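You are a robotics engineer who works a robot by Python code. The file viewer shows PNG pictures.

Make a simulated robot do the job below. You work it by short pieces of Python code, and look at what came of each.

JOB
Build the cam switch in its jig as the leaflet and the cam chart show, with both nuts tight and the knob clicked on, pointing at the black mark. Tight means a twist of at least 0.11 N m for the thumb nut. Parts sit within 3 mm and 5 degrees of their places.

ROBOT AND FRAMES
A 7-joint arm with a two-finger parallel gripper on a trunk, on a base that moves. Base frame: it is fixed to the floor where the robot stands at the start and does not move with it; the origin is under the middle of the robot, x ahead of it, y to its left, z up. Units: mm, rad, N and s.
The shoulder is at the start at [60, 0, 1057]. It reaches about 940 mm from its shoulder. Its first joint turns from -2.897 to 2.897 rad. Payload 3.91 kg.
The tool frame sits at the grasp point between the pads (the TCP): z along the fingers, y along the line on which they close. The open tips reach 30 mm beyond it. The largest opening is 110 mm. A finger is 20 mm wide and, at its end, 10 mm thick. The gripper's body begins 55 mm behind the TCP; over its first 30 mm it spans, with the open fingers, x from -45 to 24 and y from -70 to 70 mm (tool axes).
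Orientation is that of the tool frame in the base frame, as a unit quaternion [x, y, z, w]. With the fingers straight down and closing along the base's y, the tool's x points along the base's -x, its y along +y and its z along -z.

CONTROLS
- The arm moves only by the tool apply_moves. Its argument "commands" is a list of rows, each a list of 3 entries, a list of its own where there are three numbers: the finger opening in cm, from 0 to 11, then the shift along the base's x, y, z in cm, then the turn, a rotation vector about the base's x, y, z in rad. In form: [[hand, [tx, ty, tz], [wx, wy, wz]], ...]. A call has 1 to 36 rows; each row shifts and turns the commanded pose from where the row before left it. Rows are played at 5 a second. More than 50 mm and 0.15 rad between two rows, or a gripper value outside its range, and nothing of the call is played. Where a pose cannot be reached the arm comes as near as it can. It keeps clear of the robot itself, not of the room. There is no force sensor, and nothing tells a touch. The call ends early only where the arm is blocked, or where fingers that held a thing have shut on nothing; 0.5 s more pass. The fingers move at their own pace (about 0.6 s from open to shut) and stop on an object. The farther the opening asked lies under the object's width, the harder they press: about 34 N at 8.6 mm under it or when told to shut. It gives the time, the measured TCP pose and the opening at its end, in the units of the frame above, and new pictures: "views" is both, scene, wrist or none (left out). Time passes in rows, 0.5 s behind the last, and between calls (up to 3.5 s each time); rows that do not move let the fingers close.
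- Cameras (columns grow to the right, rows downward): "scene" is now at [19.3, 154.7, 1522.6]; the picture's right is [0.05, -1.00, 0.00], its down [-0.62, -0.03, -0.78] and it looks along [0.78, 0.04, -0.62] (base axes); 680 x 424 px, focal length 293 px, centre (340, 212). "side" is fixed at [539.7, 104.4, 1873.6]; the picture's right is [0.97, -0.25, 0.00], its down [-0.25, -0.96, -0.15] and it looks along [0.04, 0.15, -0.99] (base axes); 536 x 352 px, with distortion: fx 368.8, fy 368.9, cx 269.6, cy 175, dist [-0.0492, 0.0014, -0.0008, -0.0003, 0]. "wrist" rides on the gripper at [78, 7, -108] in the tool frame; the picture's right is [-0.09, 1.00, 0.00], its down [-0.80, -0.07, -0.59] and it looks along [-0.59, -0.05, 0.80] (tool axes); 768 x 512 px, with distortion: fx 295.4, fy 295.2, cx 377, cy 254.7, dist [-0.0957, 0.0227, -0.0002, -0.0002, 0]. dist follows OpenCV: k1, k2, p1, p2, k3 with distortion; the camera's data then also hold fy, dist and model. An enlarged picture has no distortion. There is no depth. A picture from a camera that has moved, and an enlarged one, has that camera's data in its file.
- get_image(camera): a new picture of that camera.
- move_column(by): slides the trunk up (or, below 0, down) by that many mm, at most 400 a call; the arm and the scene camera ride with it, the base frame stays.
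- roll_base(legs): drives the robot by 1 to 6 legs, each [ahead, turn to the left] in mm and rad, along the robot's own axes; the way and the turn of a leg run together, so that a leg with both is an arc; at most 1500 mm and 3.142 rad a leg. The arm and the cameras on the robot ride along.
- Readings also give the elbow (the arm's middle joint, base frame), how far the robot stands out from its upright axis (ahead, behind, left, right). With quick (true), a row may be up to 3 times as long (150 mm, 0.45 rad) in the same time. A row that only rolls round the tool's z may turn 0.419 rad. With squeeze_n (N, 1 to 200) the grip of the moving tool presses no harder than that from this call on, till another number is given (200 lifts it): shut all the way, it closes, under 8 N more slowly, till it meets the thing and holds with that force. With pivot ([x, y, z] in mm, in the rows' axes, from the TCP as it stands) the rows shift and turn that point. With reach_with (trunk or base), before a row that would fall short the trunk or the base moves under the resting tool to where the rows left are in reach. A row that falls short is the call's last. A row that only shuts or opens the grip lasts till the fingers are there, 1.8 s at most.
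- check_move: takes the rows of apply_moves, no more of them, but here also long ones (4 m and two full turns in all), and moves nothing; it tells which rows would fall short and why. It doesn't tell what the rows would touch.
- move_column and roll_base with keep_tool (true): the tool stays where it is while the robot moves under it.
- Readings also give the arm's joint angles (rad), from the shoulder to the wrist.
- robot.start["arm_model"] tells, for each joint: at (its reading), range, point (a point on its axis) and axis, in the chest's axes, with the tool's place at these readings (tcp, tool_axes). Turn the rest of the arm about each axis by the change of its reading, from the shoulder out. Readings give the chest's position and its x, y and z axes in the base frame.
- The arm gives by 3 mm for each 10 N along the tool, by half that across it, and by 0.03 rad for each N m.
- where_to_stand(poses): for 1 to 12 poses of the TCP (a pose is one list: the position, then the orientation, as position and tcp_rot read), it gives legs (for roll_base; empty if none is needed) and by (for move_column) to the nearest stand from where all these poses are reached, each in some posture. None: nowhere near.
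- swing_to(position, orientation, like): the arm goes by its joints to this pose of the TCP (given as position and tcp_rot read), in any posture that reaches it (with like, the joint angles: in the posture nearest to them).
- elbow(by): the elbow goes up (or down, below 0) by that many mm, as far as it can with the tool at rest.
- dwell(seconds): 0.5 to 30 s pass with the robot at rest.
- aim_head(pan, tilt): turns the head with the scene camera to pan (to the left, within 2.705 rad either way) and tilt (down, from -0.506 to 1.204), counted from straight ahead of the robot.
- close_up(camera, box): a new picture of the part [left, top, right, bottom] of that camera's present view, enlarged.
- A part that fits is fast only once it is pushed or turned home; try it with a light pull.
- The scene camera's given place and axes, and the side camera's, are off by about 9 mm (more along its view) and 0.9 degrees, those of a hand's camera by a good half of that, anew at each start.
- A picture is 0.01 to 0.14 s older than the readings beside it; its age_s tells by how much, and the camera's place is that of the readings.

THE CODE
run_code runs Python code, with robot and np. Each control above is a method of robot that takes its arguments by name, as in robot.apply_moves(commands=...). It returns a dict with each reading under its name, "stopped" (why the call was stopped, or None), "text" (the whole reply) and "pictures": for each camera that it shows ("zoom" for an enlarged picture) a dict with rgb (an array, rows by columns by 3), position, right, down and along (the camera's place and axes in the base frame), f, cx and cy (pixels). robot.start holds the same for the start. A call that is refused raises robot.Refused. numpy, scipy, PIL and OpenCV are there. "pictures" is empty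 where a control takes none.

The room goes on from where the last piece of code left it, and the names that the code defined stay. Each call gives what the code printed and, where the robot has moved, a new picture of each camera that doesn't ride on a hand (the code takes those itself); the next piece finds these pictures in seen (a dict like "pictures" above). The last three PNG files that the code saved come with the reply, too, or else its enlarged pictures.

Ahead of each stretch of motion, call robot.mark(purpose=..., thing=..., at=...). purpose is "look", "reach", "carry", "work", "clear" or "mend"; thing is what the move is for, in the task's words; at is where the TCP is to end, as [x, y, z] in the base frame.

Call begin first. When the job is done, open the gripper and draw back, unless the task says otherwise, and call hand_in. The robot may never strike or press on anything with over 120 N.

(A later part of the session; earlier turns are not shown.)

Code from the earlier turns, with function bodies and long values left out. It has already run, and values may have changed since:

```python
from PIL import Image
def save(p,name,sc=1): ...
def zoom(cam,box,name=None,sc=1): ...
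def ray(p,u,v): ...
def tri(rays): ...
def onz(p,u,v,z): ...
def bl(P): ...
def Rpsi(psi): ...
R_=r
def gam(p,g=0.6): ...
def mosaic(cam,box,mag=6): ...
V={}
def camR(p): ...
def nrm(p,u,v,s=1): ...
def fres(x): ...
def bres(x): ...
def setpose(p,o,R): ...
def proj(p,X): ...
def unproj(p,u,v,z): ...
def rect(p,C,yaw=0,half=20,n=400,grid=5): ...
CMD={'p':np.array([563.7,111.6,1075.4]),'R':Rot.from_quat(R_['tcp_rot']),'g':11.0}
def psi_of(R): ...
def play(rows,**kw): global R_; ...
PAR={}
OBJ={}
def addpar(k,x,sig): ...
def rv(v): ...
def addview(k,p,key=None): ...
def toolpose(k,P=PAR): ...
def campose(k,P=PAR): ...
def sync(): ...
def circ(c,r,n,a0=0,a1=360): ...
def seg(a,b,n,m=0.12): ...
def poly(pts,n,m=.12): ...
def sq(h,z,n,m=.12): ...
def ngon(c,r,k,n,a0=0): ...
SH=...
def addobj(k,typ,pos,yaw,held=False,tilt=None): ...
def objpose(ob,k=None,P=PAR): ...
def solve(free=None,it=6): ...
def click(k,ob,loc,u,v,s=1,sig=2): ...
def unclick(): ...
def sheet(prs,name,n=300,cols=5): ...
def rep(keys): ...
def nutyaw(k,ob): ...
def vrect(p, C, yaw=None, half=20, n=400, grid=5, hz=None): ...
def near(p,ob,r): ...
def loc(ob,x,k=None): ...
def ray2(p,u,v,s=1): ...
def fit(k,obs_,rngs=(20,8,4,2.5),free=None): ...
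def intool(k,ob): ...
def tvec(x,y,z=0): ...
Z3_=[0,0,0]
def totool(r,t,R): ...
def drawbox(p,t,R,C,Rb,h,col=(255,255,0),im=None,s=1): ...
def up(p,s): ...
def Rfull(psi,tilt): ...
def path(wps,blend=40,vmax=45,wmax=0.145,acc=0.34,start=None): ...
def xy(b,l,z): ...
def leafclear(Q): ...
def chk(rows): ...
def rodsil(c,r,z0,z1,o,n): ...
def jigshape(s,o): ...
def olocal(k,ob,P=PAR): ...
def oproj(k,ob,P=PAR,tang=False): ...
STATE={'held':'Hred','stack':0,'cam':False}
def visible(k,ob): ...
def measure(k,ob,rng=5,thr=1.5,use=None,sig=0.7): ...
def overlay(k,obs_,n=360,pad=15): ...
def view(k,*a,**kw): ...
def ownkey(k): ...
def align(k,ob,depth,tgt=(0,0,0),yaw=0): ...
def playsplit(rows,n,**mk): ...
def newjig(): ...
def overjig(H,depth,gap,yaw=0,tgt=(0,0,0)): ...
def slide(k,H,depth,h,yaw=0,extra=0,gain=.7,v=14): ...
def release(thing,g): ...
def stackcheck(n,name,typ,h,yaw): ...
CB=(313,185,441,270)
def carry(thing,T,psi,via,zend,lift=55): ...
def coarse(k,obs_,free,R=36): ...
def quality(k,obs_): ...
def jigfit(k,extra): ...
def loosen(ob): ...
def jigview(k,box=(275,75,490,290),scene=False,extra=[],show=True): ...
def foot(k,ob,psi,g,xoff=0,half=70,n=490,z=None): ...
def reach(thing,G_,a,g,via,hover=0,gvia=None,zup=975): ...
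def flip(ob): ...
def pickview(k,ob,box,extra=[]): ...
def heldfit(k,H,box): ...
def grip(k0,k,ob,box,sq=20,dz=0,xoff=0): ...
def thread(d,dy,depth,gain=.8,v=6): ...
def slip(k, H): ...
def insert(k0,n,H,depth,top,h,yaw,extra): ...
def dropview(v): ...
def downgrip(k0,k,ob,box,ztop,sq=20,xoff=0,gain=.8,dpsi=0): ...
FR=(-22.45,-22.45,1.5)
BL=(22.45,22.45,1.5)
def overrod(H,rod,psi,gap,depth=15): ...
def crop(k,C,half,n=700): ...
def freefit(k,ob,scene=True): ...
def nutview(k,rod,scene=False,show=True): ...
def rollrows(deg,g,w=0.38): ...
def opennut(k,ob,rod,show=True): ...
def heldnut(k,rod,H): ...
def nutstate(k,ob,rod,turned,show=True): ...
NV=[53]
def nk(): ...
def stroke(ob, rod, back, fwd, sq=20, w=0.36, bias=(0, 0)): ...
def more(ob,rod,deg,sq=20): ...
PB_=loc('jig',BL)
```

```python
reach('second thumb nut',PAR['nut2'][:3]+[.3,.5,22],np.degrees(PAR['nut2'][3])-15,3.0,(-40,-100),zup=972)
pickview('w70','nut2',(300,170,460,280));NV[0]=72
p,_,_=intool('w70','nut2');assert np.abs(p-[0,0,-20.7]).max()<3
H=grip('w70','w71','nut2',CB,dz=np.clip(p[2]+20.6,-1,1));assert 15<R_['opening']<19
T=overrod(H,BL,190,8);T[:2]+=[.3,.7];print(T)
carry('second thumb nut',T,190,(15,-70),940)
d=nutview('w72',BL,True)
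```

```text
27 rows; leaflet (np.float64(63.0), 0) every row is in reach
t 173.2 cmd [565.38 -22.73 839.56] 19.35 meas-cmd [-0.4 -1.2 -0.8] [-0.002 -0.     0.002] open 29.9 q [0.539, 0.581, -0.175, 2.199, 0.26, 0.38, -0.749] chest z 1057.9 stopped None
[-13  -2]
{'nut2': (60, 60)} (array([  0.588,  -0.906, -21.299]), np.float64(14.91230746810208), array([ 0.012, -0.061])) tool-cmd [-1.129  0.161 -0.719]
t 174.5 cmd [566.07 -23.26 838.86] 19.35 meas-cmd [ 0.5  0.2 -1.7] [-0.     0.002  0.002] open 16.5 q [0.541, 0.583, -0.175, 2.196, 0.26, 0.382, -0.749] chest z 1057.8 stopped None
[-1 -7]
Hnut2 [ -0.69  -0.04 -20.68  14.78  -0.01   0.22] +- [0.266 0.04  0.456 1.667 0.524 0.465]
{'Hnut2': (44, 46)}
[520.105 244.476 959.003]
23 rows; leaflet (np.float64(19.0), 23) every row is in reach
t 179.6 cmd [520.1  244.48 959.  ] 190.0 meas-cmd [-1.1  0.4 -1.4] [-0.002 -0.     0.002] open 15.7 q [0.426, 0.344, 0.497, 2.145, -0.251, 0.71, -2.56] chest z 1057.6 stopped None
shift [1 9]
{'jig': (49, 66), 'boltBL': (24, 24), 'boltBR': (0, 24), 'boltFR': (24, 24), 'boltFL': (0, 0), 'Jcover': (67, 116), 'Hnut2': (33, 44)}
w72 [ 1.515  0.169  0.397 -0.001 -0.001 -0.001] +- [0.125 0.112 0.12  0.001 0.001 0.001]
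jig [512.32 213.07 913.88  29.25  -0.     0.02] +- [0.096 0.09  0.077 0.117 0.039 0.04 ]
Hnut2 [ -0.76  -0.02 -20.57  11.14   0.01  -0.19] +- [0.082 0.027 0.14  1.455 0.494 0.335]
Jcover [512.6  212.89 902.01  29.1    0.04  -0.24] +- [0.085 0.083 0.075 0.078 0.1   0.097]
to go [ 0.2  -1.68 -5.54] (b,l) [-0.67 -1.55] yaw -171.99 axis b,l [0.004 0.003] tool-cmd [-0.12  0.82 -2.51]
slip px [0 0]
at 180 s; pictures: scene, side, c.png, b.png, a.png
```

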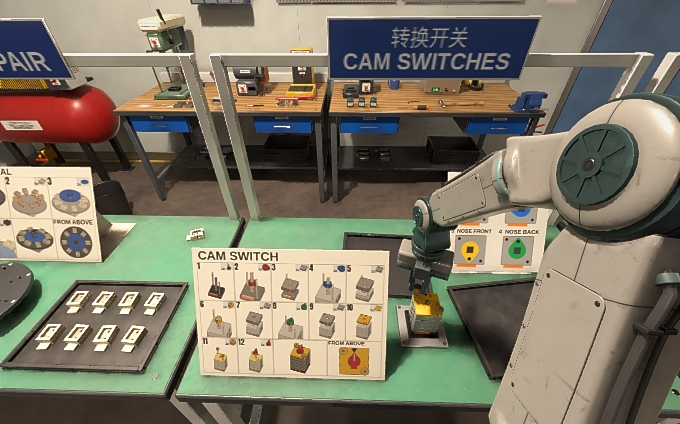

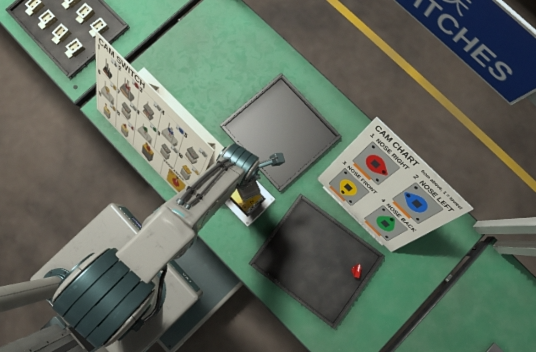

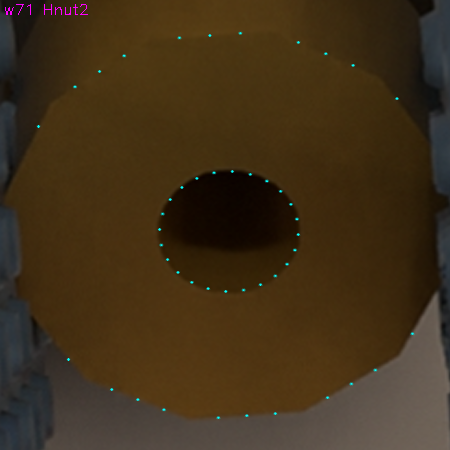

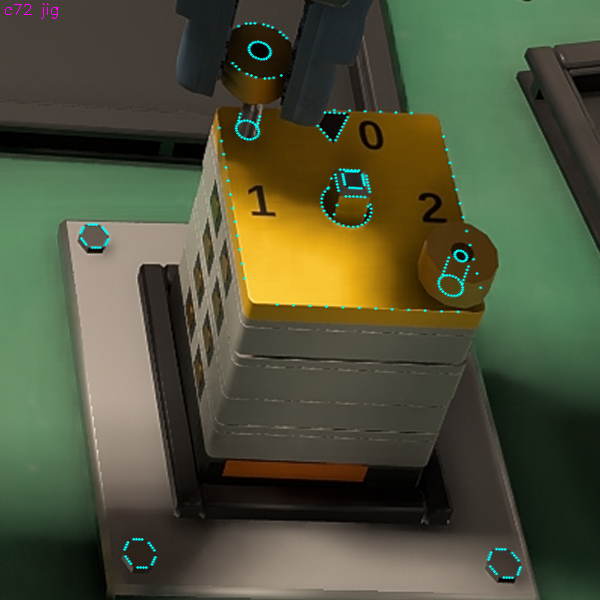

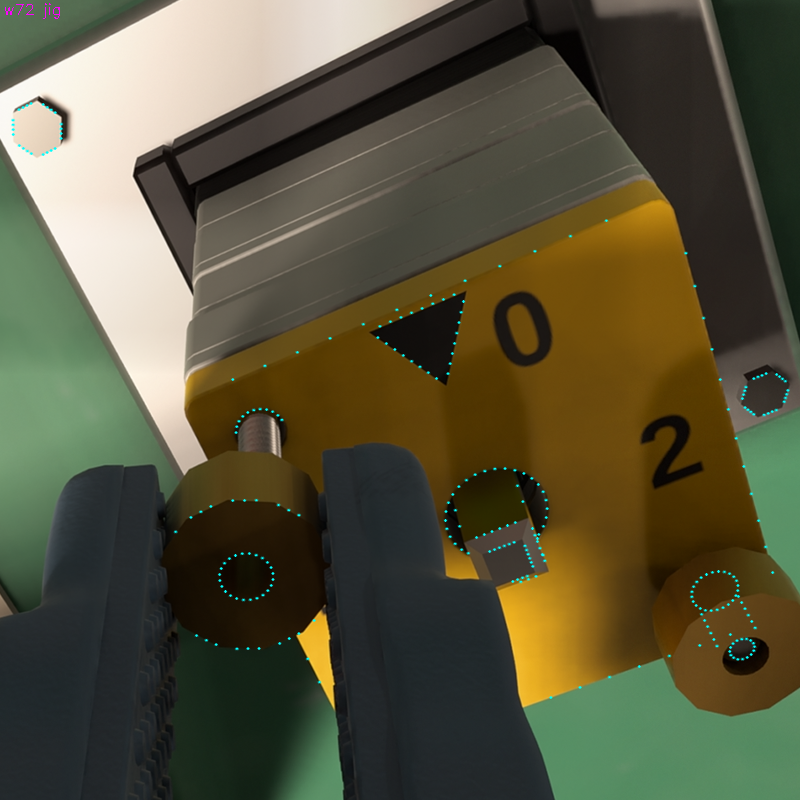

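```python
dropview('w71')
play(path([(CMD['p']+np.r_[d[:2]*.7,d[2]+1.8],CMD['psi'],0)],vmax=5))
d=nutview(nk(),BL,show=False);assert np.linalg.norm(d[:2])<1.1
thread(d,0,12,gain=.6,v=4)
d=nutview(nk(),BL,True)
```

```text
t 180.3 cmd [520.25 243.3  955.26] 190.0 meas-cmd [-0.8 -0.1 -3.5] [-0.002 -0.    -0.   ] open 15.7 q [0.429, 0.349, 0.494, 2.152, -0.255, 0.698, -2.56] chest z 1057.5 stopped None
shift [-9 14]
{'jig': (38, 53), 'boltBL': (24, 24), 'boltBR': (0, 24), 'boltFR': (24, 24), 'boltFL': (0, 0), 'Jcover': (70, 109), 'Hnut2': (42, 44)}
w73 [ 1.759 -0.596  0.515 -0.001 -0.001 -0.   ] +- [0.144 0.145 0.126 0.001 0.001 0.001]
jig [512.21 213.   913.87  29.24  -0.     0.02] +- [0.132 0.122 0.096 0.136 0.04  0.04 ]
Hnut2 [ -0.75  -0.04 -20.57   7.15  -0.04   0.01] +- [0.051 0.025 0.086 1.106 0.46  0.291]
Jcover [512.53 212.8  901.98  29.09   0.04  -0.27] +- [0.109 0.109 0.09  0.079 0.102 0.103]
to go [-0.03  0.8  -1.54] (b,l) [0.38 0.71] yaw -167.89 axis b,l [-0.001  0.003] tool-cmd [-0.18 -0.63 -2.78]
slip px [0 0]
t 182.0 cmd [520.23 243.78 941.72] 190.0 meas-cmd [-0.5  1.1 -0.5] [-0.002 -0.002 -0.   ] open 15.7 q [0.415, 0.374, 0.482, 2.161, -0.278, 0.667, -2.538] chest z 1057.6 stopped None
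shift [-10   9]
{'jig': (33, 48), 'boltBL': (24, 24), 'boltBR': (0, 24), 'boltFR': (24, 24), 'boltFL': (0, 0), 'Jcover': (62, 100), 'Hnut2': (43, 44)}
w74 [ 1.134 -0.8   -0.076 -0.001  0.    -0.001] +- [0.111 0.103 0.097 0.001 0.001 0.001]
jig [512.32 213.1  913.88  29.29  -0.01   0.02] +- [0.101 0.088 0.076 0.132 0.039 0.04 ]
Hnut2 [ -0.75  -0.04 -20.58   7.13  -0.03   0.15] +- [0.044 0.02  0.074 0.932 0.406 0.239]
Jcover [512.59 212.88 902.    29.25   0.07  -0.29] +- [0.087 0.081 0.075 0.079 0.1   0.098]
to go [ 0.02  0.05 10.09] (b,l) [0.04 0.03] yaw -167.82 axis b,l [-0.004  0.004] tool-cmd [-0.19 -0.26 -0.86]
slip px [0 0]
at 182 s; pictures: scene, side, b.png, a.png
```

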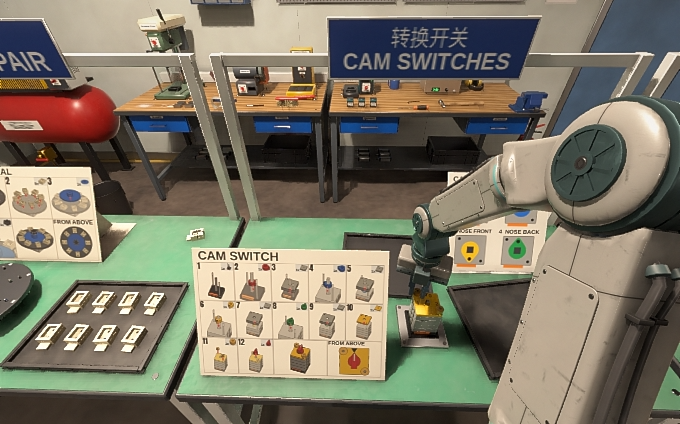

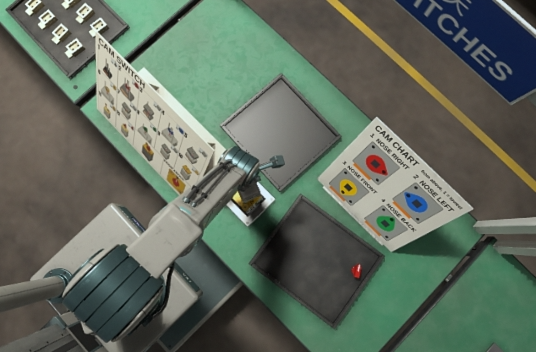

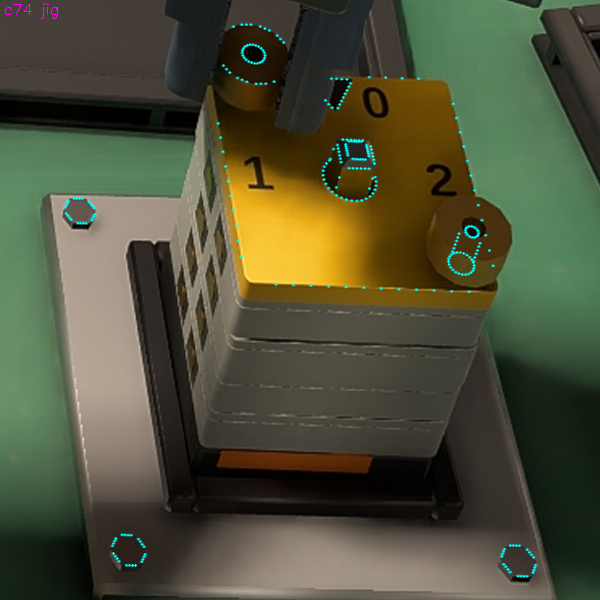

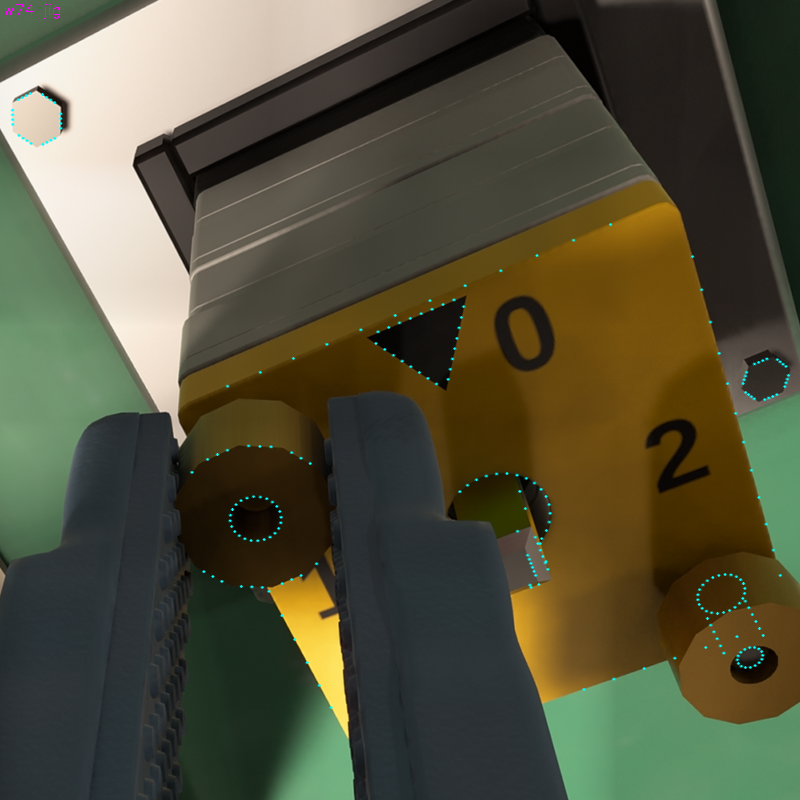

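```python
robot.mark(purpose='work',thing='second thumb nut',at=CMD['p'].tolist())
path([(CMD['p'],-20,0)]);rows=[[0,[.07,.03,-.08],Z3_]]+rollrows(-210,0,.3);chk(rows)
play(rows);d=nutview(nk(),BL,False)
zoom('scene',[350,225,463,296],'b.png',1.3)
addobj('Jnut2','nut',loc('jig',BL)+[0,0,15-d[2]],-20+np.degrees(PAR[H][3]),tilt=.005)
```

```text
15 rows; leaflet (np.float64(20.2), 17) every row is in reach
t 185.3 cmd [520.93 244.08 940.92] -20.0 meas-cmd [ 0.3 -0.3 -0.3] [-0.005 -0.003 -0.001] open 15.7 q [-0.286, 0.356, -0.332, 2.159, 0.18, 0.651, 0.698] chest z 1057.6 stopped None
shift [-3  1]
{'jig': (51, 72), 'boltBL': (16, 24), 'boltBR': (0, 0), 'boltFR': (8, 24), 'boltFL': (0, 24), 'Jcover': (42, 80), 'Hnut2': (40, 44)}
w75 [-0.159  0.374  0.327 -0.     0.    -0.001] +- [0.145 0.132 0.149 0.001 0.001 0.001]
jig [512.27 212.99 913.88  29.85  -0.01   0.02] +- [0.125 0.136 0.096 0.134 0.04  0.04 ]
Hnut2 [ -0.75  -0.04 -20.57   7.25  -0.06   0.26] +- [0.037 0.018 0.063 0.836 0.373 0.209]
Jcover [512.48 212.73 901.98  29.73   0.09  -0.26] +- [0.112 0.123 0.093 0.117 0.1   0.108]
to go [ 0.14 -0.01 10.46] (b,l) [ 0.11 -0.08] yaw 42.66 axis b,l [0.003 0.002] tool-cmd [ 0.18 -0.54 -0.43]
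slip px [0 0]
at 185 s; pictures: scene, side, a.png, b.png
```

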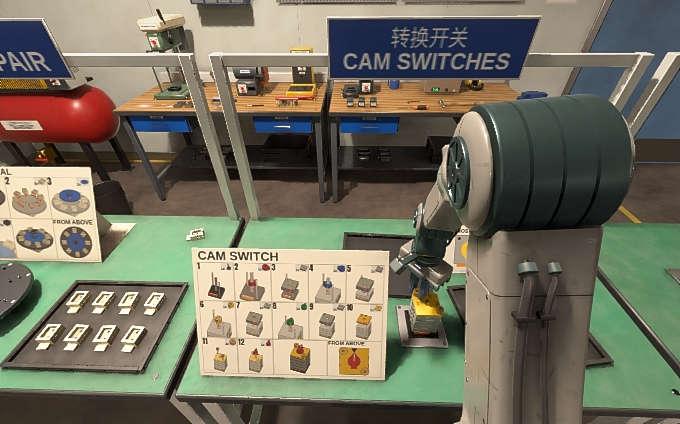

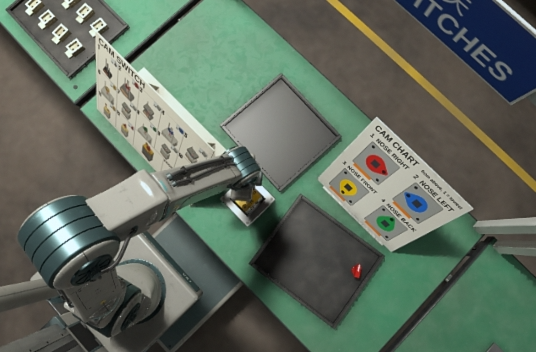

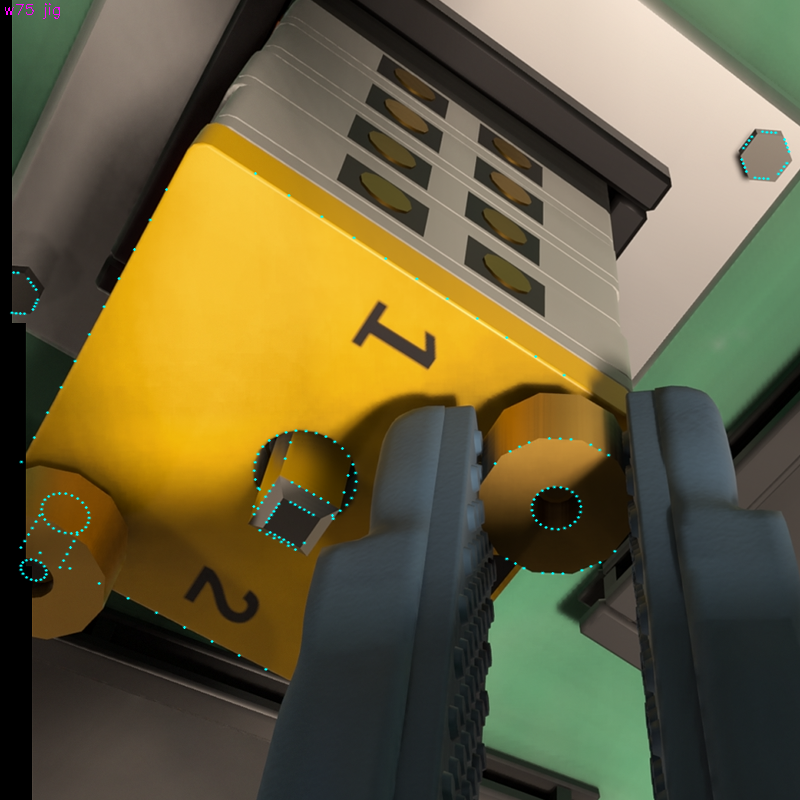

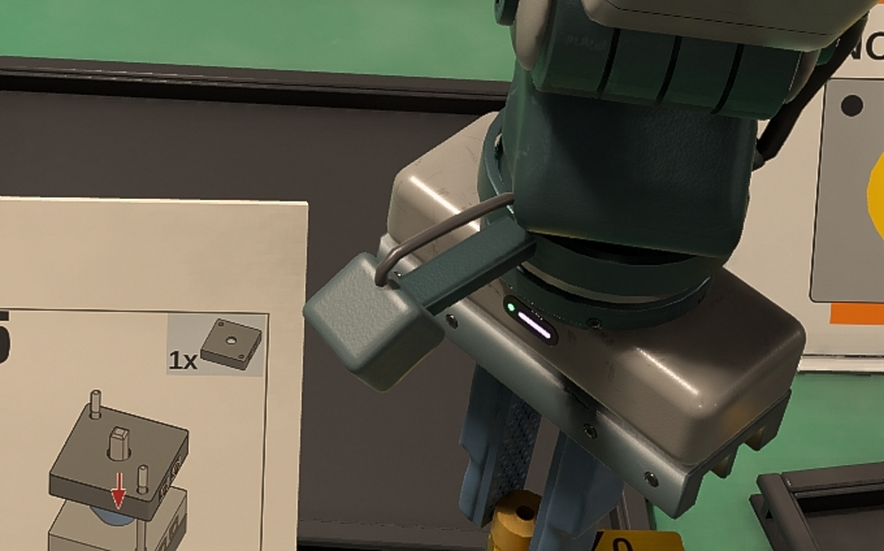

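```python
STATE['held']=None
import io,contextlib
def quiet(f,*a,**k):
    b=io.StringIO()
    try:
        with contextlib.redirect_stdout(b): return f(*a,**k)
    finally: print('\n'.join(l for l in b.getvalue().split('\n') if l.startswith(('t ','nut top','tool','jig'))))
for i in range(3):
    z0=PAR['Jnut2'][2];quiet(stroke,'Jnut2',BL,224,224,bias=(0,.2));assert z0-PAR['Jnut2'][2]>.15
```

```text
t 189.0 cmd [520.57 243.83 940.92] 204.0 meas-cmd [-0.1  0.6 -1.1] [-0.005  0.003  0.004] open 23.9 q [0.478, 0.393, 0.559, 2.157, -0.335, 0.677, -2.733] chest z 1057.8 stopped None
jig [511.94 212.91 913.9   30.04  -0.01   0.02] +- [0.123 0.124 0.092 0.09  0.039 0.04 ]
nut top over cover 17.92 yaw change -0.1 in tool (array([  1.016,  -0.068, -19.81 ]), np.float64(142.89030897899787))
tool-cmd [ 0.46  0.16 -1.23]
t 192.8 cmd [519.71 243.52 940.91] -20.0 meas-cmd [ 0.8  0.2 -2.4] [ 0.002 -0.002 -0.003] open 15.7 q [-0.298, 0.36, -0.347, 2.166, 0.201, 0.644, 0.682] chest z 1058.4 stopped None
jig [511.73 212.73 913.88  30.16  -0.01   0.02] +- [0.122 0.128 0.093 0.105 0.04  0.04 ]
nut top over cover 17.29 yaw change -0.6 in tool (array([  0.096,  -0.02 , -19.586]), np.float64(142.73581947009777))
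tool yaw - cmd -0.18 tool-cmd [ 0.05 -0.14 -2.06]
t 196.4 cmd [519.86 243.62 940.91] 204.0 meas-cmd [ 0.7  1.3 -1.7] [-0.     0.002  0.002] open 24.0 q [0.466, 0.393, 0.545, 2.159, -0.323, 0.674, -2.744] chest z 1058.6 stopped None
jig [511.73 212.63 913.86  30.49  -0.     0.02] +- [0.128 0.128 0.094 0.099 0.039 0.04 ]
nut top over cover 16.84 yaw change -0.2 in tool (array([  1.041,   0.565, -20.102]), np.float64(-81.78175485092456))
tool-cmd [ 0.63  0.6  -2.  ]
t 200.3 cmd [519.21 242.77 940.61] -20.0 meas-cmd [ 1.2  1.7 -1.8] [-0.    -0.002 -0.005] open 15.9 q [-0.276, 0.354, -0.319, 2.162, 0.183, 0.646, 0.703] chest z 1058.7 stopped None
jig [512.05 212.86 913.88  30.84  -0.01   0.02] +- [0.122 0.126 0.091 0.104 0.04  0.04 ]
nut top over cover 16.75 yaw change -1.3 in tool (array([ -0.015,  -0.018, -20.46 ]), np.float64(-82.54926345929174))
tool yaw - cmd -0.32 tool-cmd [ 0.6   0.8  -1.44]
t 204.0 cmd [519.82 243.85 940.61] 204.0 meas-cmd [-0.6  1.  -1.4] [0.001 0.004 0.002] open 23.9 q [0.48, 0.393, 0.557, 2.162, -0.328, 0.67, -2.738] chest z 1058.7 stopped None
jig [512.08 212.88 913.86  31.24  -0.     0.02] +- [0.125 0.125 0.093 0.098 0.039 0.04 ]
nut top over cover 16.35 yaw change 0.4 in tool (array([  0.148,  -0.079, -20.256]), np.float64(53.43580934164483))
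tool-cmd [ 0.09 -0.32 -2.08]
t 207.8 cmd [519.67 243.86 940.15] -20.0 meas-cmd [-0.3  0.8 -2.3] [-0.006 -0.001 -0.001] open 16.1 q [-0.304, 0.363, -0.349, 2.162, 0.195, 0.646, 0.689] chest z 1058.8 stopped None
jig [512.1  213.16 913.88  31.2   -0.01   0.02] +- [0.123 0.124 0.09  0.098 0.04  0.04 ]
nut top over cover 16.45 yaw change -0.2 in tool (array([ -0.104,  -0.036, -19.516]), np.float64(53.437400003169074))
tool yaw - cmd -0.1 tool-cmd [ 0.13  0.17 -2.25]
at 208 s; pictures: scene, side, a.png
```

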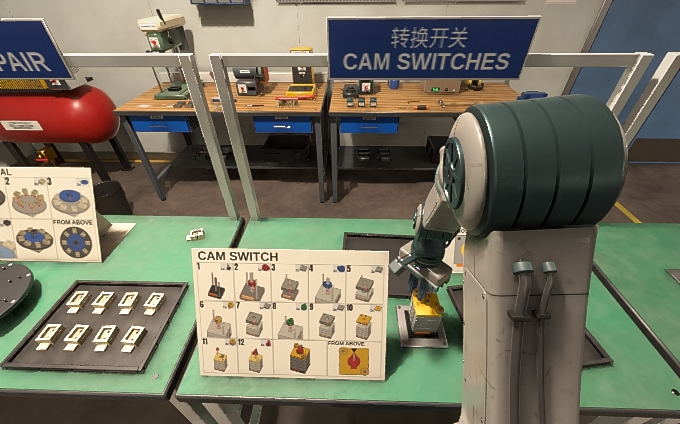

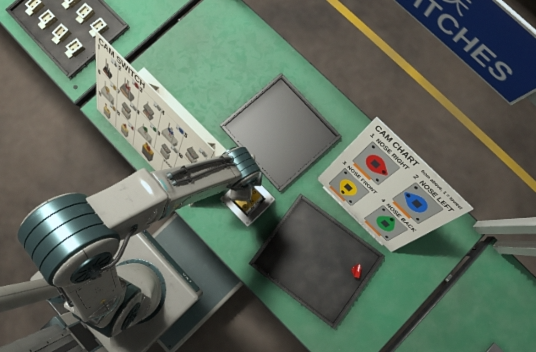

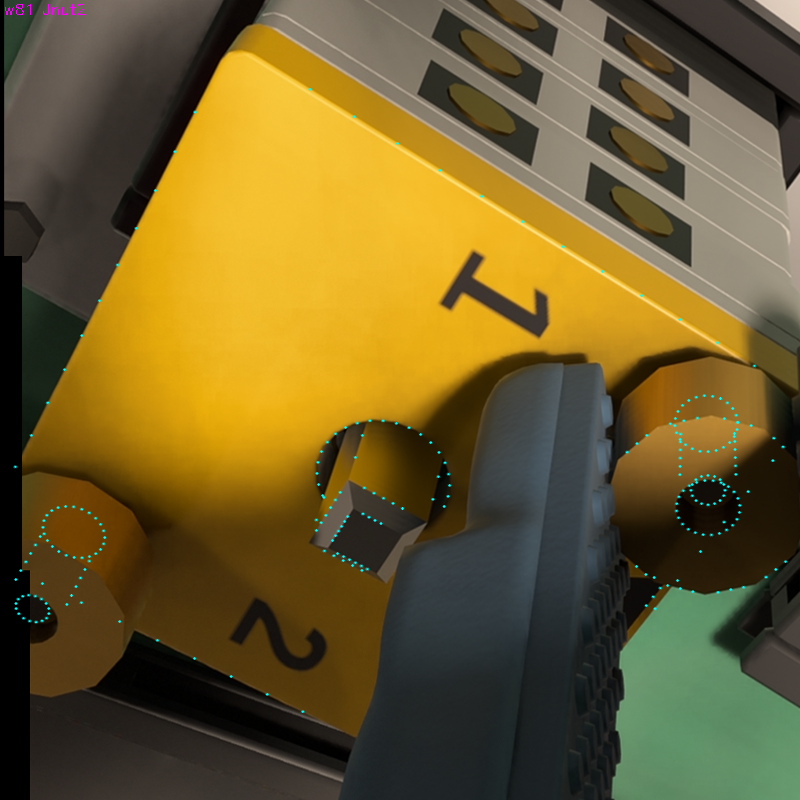

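```python
for i in range(2): quiet(stroke,'Jnut2',BL,224,224,bias=(-.2,0))
```

```text
t 211.5 cmd [519.48 243.99 940.15] 204.0 meas-cmd [-1.4  1.3 -3. ] [-0.002 -0.002  0.   ] open 24.0 q [0.463, 0.389, 0.541, 2.164, -0.325, 0.663, -2.737] chest z 1058.9 stopped None
jig [511.92 213.   913.87  31.28  -0.     0.02] +- [0.12  0.126 0.093 0.096 0.039 0.04 ]
nut top over cover 15.85 yaw change -0.3 in tool (array([  0.326,   0.661, -20.24 ]), np.float64(-170.9460983639031))
tool-cmd [-0.05  0.5  -2.14]
t 215.2 cmd [519.45 243.33 939.71] -20.0 meas-cmd [ 0.8  0.9 -2.2] [ 0.003 -0.007 -0.003] open 16.1 q [-0.279, 0.356, -0.326, 2.169, 0.192, 0.635, 0.688] chest z 1058.9 stopped None
jig [512.09 212.94 913.85  30.63   0.     0.02] +- [0.136 0.131 0.092 0.11  0.04  0.04 ]
nut top over cover 16.02 yaw change -0.7 in tool (array([  0.2  ,  -0.038, -19.609]), np.float64(-171.58899997092826))
tool yaw - cmd -0.08 tool-cmd [ 0.2   0.36 -2.12]
t 218.9 cmd [519.76 243.7  939.71] 204.0 meas-cmd [ 0.  -0.1 -1.1] [-0.005  0.003  0.   ] open 23.8 q [0.468, 0.394, 0.545, 2.159, -0.328, 0.672, -2.738] chest z 1059.0 stopped None
jig [512.3  212.99 913.88  30.85  -0.01   0.02] +- [0.119 0.12  0.091 0.081 0.039 0.04 ]
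nut top over cover 15.93 yaw change 0.9 in tool (array([  0.496,  -0.567, -20.08 ]), np.float64(-34.85407461913971))
tool-cmd [ 0.96 -0.19 -1.78]
t 223.0 cmd [519.15 243.98 939.43] -20.0 meas-cmd [ 0.5  0.1 -1.2] [-0.002  0.    -0.007] open 16.0 q [-0.278, 0.36, -0.321, 2.164, 0.19, 0.644, 0.696] chest z 1059.0 stopped None
jig [511.95 213.22 913.87  30.98  -0.01   0.02] +- [0.122 0.124 0.09  0.093 0.04  0.04 ]
nut top over cover 15.42 yaw change -1.0 in tool (array([  0.249,  -0.022, -20.025]), np.float64(-35.39118734988318))
tool yaw - cmd -0.41 tool-cmd [ 0.35  0.1  -2.05]
at 223 s; pictures: scene, side, a.png
```

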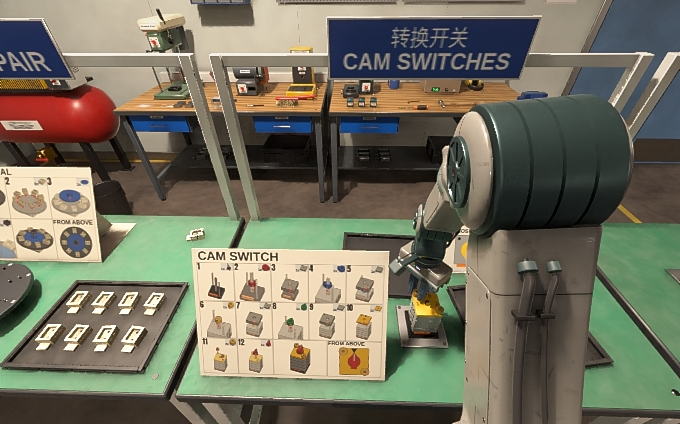

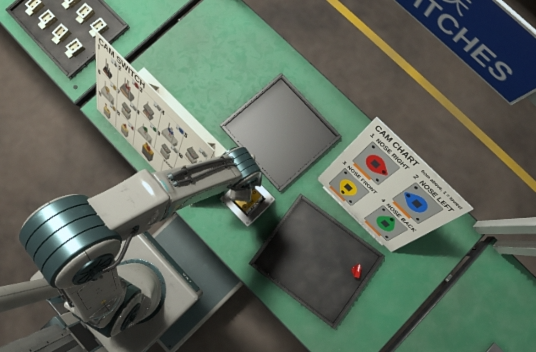

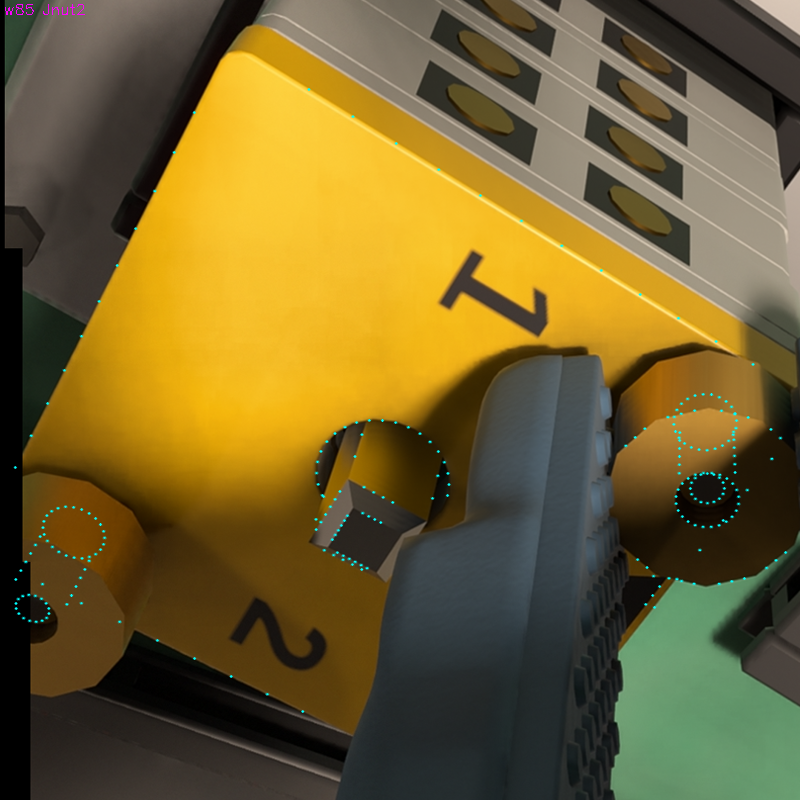

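```python
quiet(stroke,'Jnut2',BL,224,185,sq=200,w=.25,bias=(-.3,0))
```

```text
t 227.0 cmd [519.34 244.03 939.43] 204.0 meas-cmd [ 1.1  0.3 -1.6] [-0.004  0.001  0.004] open 24.1 q [0.485, 0.396, 0.564, 2.161, -0.34, 0.672, -2.731] chest z 1058.2 stopped None
jig [512.27 213.07 913.88  30.93  -0.01   0.02] +- [0.12  0.122 0.091 0.08  0.039 0.04 ]
nut top over cover 15.4 yaw change -0.8 in tool (array([  0.409,  -0.406, -20.166]), np.float64(99.15667816186507))
tool-cmd [ 1.08 -0.34 -1.96]
t 231.1 cmd [518.86 244.21 939.07] 19.0 meas-cmd [-1.2  0.9 -2.1] [ 0.001 -0.004  0.004] open 16.7 q [-0.176, 0.346, -0.199, 2.168, 0.108, 0.632, 0.086] chest z 1055.9 stopped None
jig [511.97 213.47 913.86  30.32  -0.01   0.02] +- [0.142 0.128 0.095 0.173 0.04  0.04 ]
nut top over cover 15.53 yaw change -12.6 in tool (array([  1.942,   0.049, -19.483]), np.float64(86.52303584061649))
tool yaw - cmd 0.27 tool-cmd [-0.62 -0.89 -2.13]
at 231 s; pictures: scene, side, a.png
```

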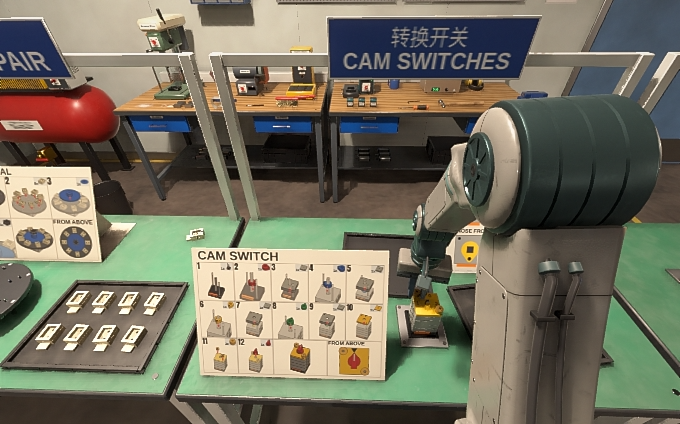

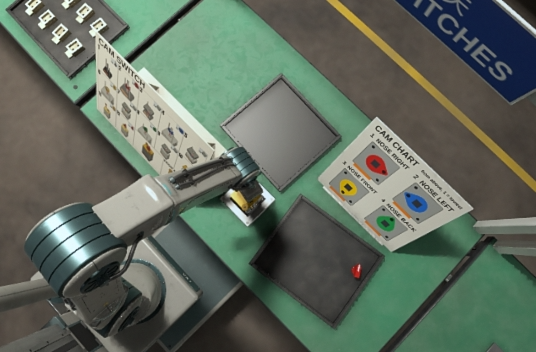

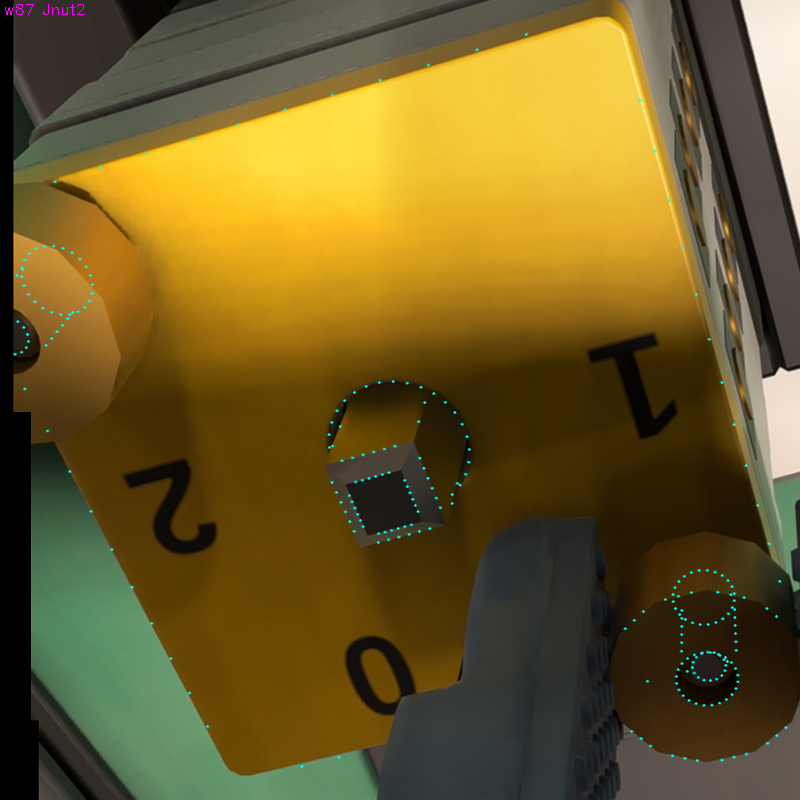

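```python
for a in (20,15):
    r=play(rollrows(-a,0,.12));quiet(nutstate,nk(),'Jnut2',BL,0)
zoom('scene',[375,275,475,337],'b.png',1.3)
```

```text
t 232.4 cmd [518.86 244.21 939.07] -1.0 meas-cmd [-1.5  0.8 -2.2] [-0.     0.    -0.004] open 16.4 q [-0.241, 0.353, -0.276, 2.168, 0.159, 0.639, 0.396] chest z 1055.9 stopped None
jig [512.4  213.12 913.87  29.59  -0.01   0.02] +- [0.138 0.126 0.093 0.116 0.04  0.04 ]
nut top over cover 15.13 yaw change -2.5 in tool (array([  2.931,  -0.017, -19.78 ]), np.float64(104.55348524406665))
tool yaw - cmd -0.3 tool-cmd [-0.9  -0.43 -2.21]
t 233.4 cmd [518.86 244.21 939.07] -16.0 meas-cmd [-1.6  1.4 -2.2] [-0.     0.     0.009] open 16.3 q [-0.29, 0.358, -0.332, 2.166, 0.19, 0.642, 0.614] chest z 1055.9 stopped None
jig [512.44 212.97 913.88  29.33  -0.     0.02] +- [0.126 0.126 0.092 0.11  0.04  0.04 ]
nut top over cover 15.21 yaw change -0.5 in tool (array([  3.467,  -0.025, -19.914]), np.float64(118.22768463728426))
tool yaw - cmd 0.57 tool-cmd [-1.15  0.27 -2.  ]
at 233 s; pictures: scene, side, a.png, b.png
```

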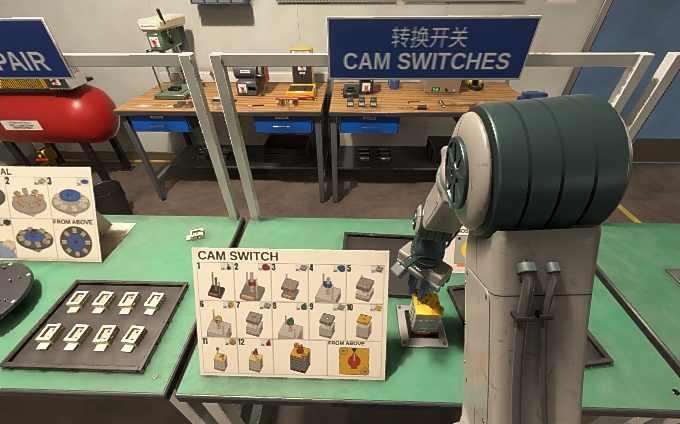

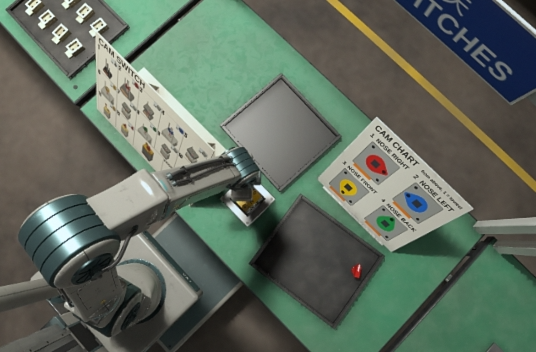

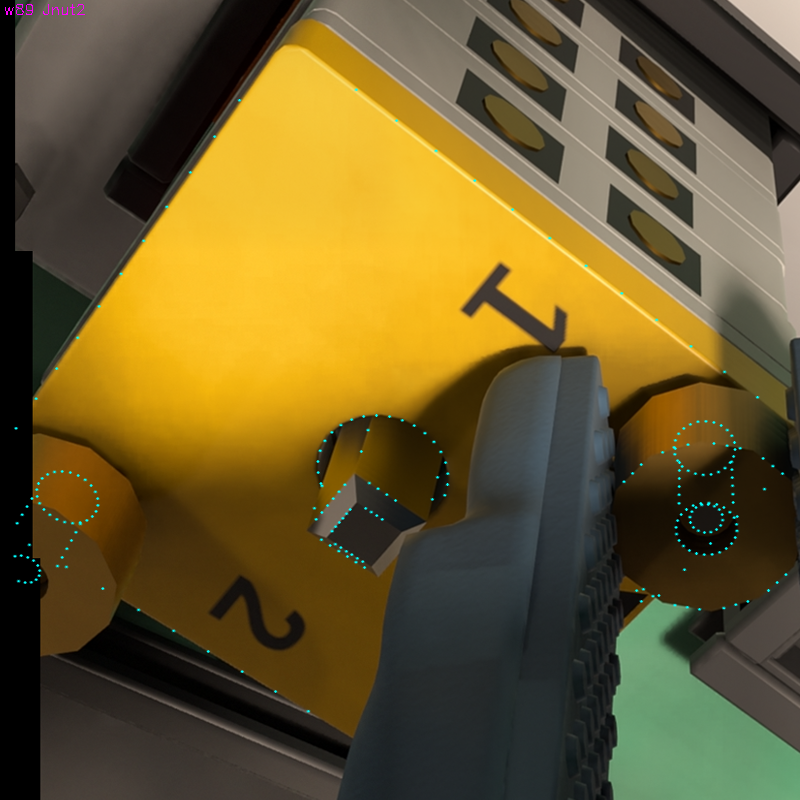

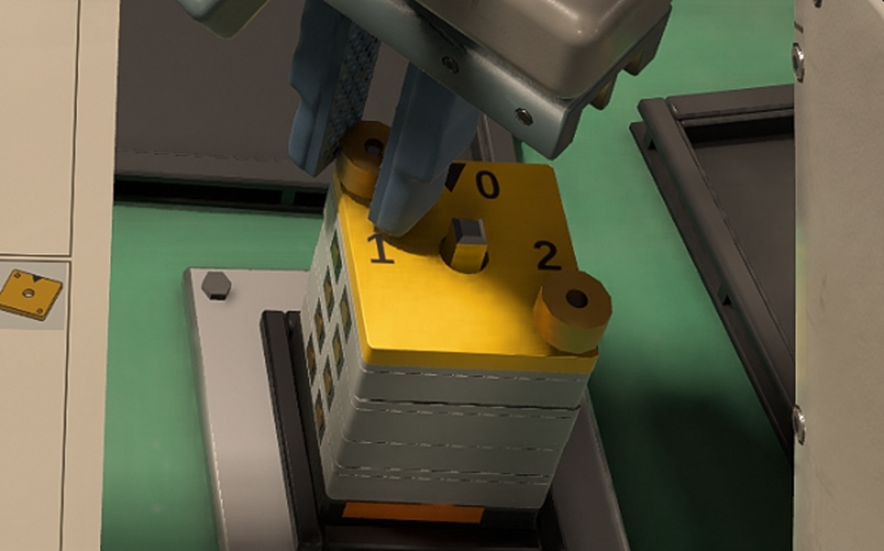

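```python
release('second thumb nut',2.4);quiet(nutstate,nk(),'Jnut2',BL,0,False)
sync()
kt,e=tri([ray2(V['w2'],151,519.5,.5),ray2(V['w1'],244,544,.5),ray2(V['c1'],1203,350),ray2(V['st'],793,364,2)]);print(kt,e)
km,e=tri([ray2(V['w2'],139.5,422.5,.5),ray2(V['w1'],213,518,.5),ray2(V['c1'],1239,378),ray2(V['st'],786,404,2)]);print(km,e)
ky=np.degrees(np.arctan2(*(kt-km)[[1,0]]));print(ky)
kz=(kt[2]+km[2])/2
Image.fromarray(np.vstack([np.hstack([rect(gam(V[v],.6),np.r_[km[:2],z],ky,25,500) for v in('w2','w1','c1')]) for z in (kz,813)])).save('a.png')
```

```text
t 234.0 cmd [518.86 244.21 939.07] -16.0 meas-cmd [-1.4  1.2 -2.2] [-0.    -0.002 -0.004] open 24.2 q [-0.291, 0.36, -0.333, 2.166, 0.192, 0.642, 0.623] chest z 1055.9 stopped None
jig [512.39 212.96 913.88  29.39  -0.01   0.02] +- [0.126 0.123 0.092 0.114 0.04  0.04 ]
nut top over cover 15.2 yaw change -0.5 in tool (array([  3.061,   0.232, -19.817]), np.float64(118.43831674375006))
tool yaw - cmd -0.16 tool-cmd [-0.91 -0.06 -2.12]
[769.021 -46.539 828.87 ] [0.14, 0.16, 0.06, 0.13]
[761.63  -61.46  827.735] [0.34, 0.24, 0.17, 0.33]
63.64954115638957
at 234 s; pictures: scene, side, a.png
```

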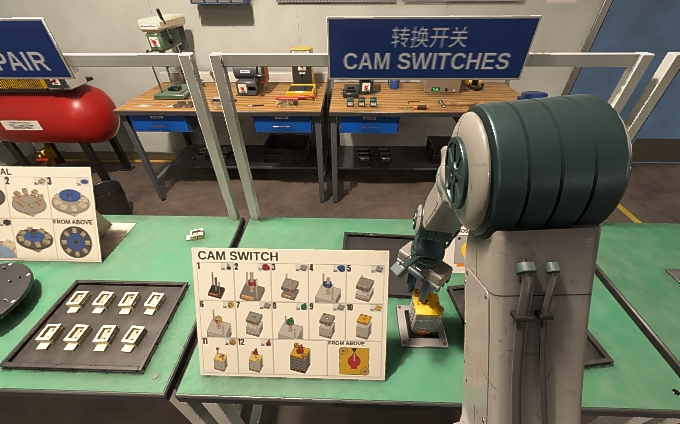

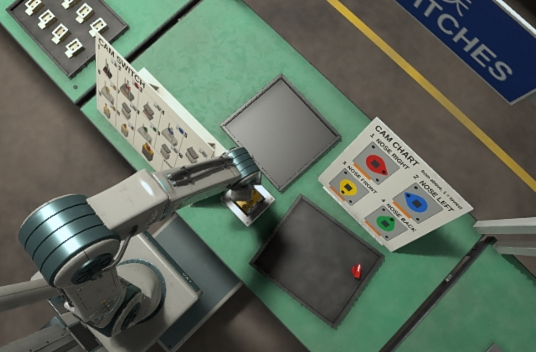

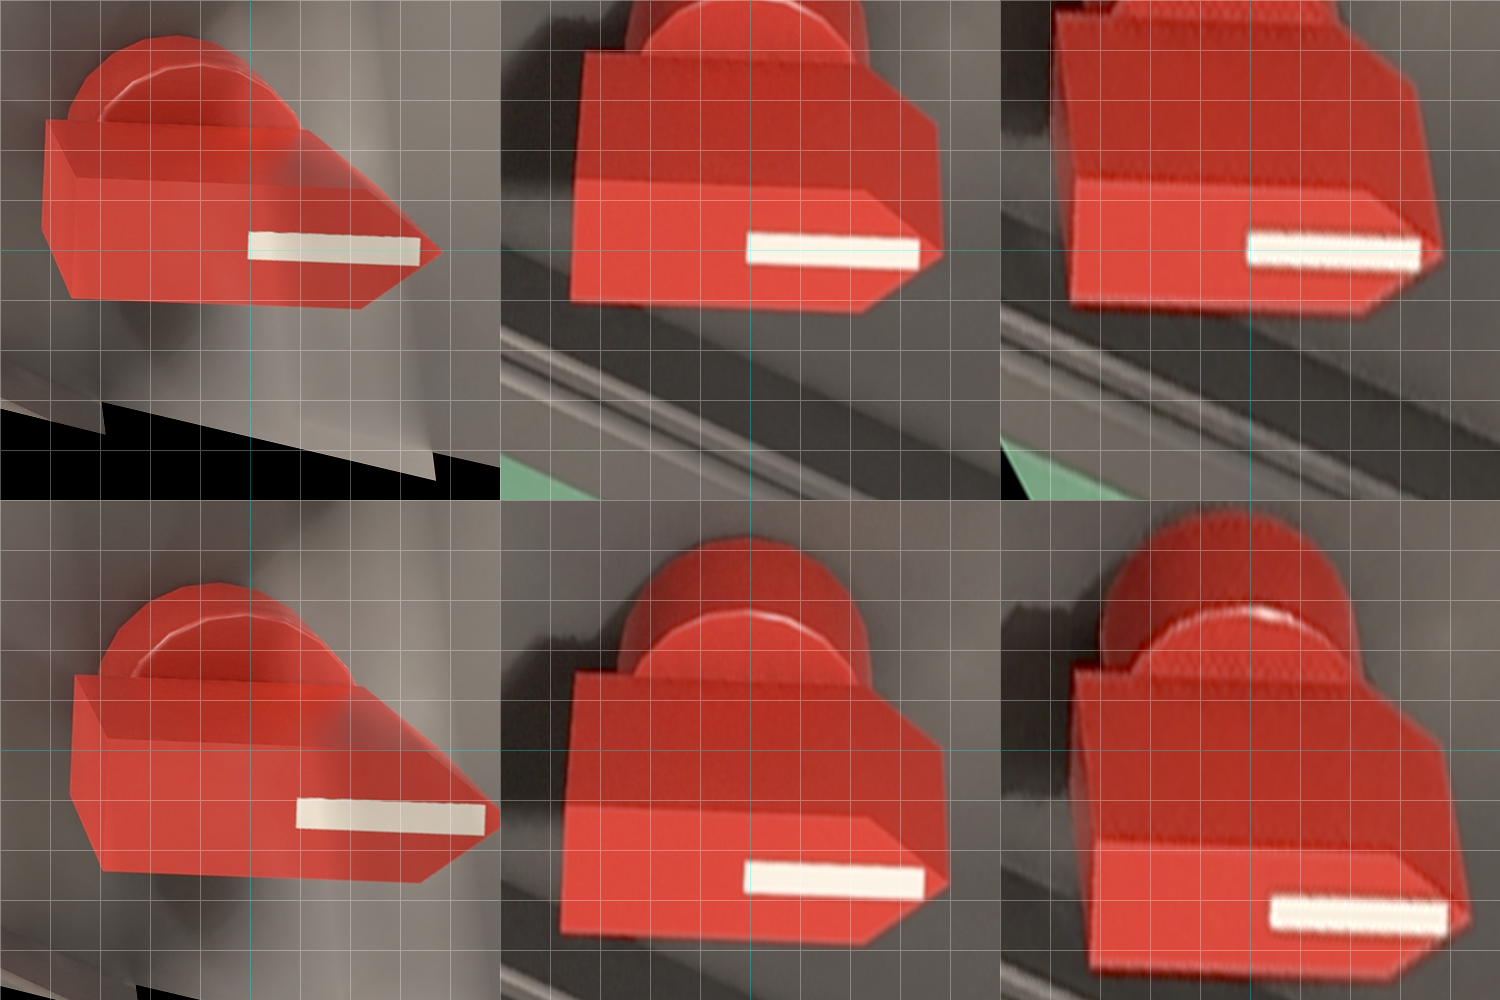

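```python
def knobshape(s):
    xb,xs,xt,w,s0,s1,sw,r,zh,zb=s
    return np.vstack([poly([(xb,w,0),(xb,-w,0),(xs,-w,0),(xt,0,0),(xs,w,0)],10),poly([(s0,sw,.15),(s0,-sw,.15),(s1,-sw,.15),(s1,sw,.15)],8,.2),
      circ((0,0,zh),r,16,30,150),circ((0,0,zh),r,16,210,330),circ((0,0,zb),r,60),seg((xb,w,zh),(xb,-w,zh),8),seg((xb,w,zh),(xs,w,zh),10),seg((xb,-w,zh),(xs,-w,zh),10)])
SH['knob']=knobshape;addpar('S_knob',[-17,12,20,6,.5,17.5,1.45,13,-16,-26],1.)
_visible=visible
def visible(k,ob):
    ok=_visible(k,ob)
    if OBJ[ob][0]=='knob':
        L,t,R,o,_=olocal(k,ob);o=R.T@(o-t);d=o-L[:,:3];d/=np.linalg.norm(d,axis=1)[:,None];s=PAR['S_knob']
        X=L[:,None,:3]+d[:,None,:]*np.arange(.8,45,.4)[None,:,None];x,y,z=X[...,0],X[...,1],X[...,2]
        bar=(x>s[0]+.05)&(np.abs(y)<np.minimum(s[3],s[3]*(s[2]-x)/(s[2]-s[1]))-.05)&(z<0)&(z>s[8]);hub=(np.hypot(x,y)<s[7]-.02)&(z<s[8])&(z>s[9])
        ok&=~(bar|hub).any(1)
    return ok
addobj('knob','knob',[761.3,-62,828.3],61.6)
for rng in (7,4,2.5,2.5):
    for v in ('w2','w1','c1','ct','s1'): measure(v,'knob',rng,thr=.8)
    solve(['knob','S_knob'])
rep(['knob','S_knob']);sheet([(v,'knob') for v in ('w2','w1','c1')],'b.png',450)
G_=PAR['knob'][:3]+[0,0,18.5];print(bl(G_))
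reach('red knob',G_,np.degrees(PAR['knob'][3]),2.8,(30,-70),zup=975)
pickview('w90','knob',(300,160,460,290))
```

```text
knob [760.75 -61.81 828.56  61.47  -0.02  -0.01] +- [0.039 0.035 0.071 0.101 0.053 0.054]
S_knob [-16.981  11.976  19.987   6.022   0.403  17.555   1.397  12.903 -16.11  -25.614] +- [0.043 0.109 0.121 0.022 0.053 0.058 0.028 0.033 0.082 0.114]
[  76.023 -363.195]
14 rows; leaflet (np.float64(25.0), 0) every row is in reach
t 237.3 cmd [760.75 -61.81 847.06] 61.47 meas-cmd [-1.4  0.4 -2.5] [-0.002 -0.004 -0.002] open 27.2 q [0.644, 0.897, -0.082, 1.443, 0.086, 0.801, -1.306] chest z 1056.3 stopped None
[-12  -5]
{'knob': (119, 140)} (array([ -0.446,  -1.312, -15.574]), np.float64(0.0016280065414049165), array([ 0.181, -0.12 ])) tool-cmd [-0.967  1.082 -2.936]
at 237 s; pictures: scene, side, b.png, a.png
```

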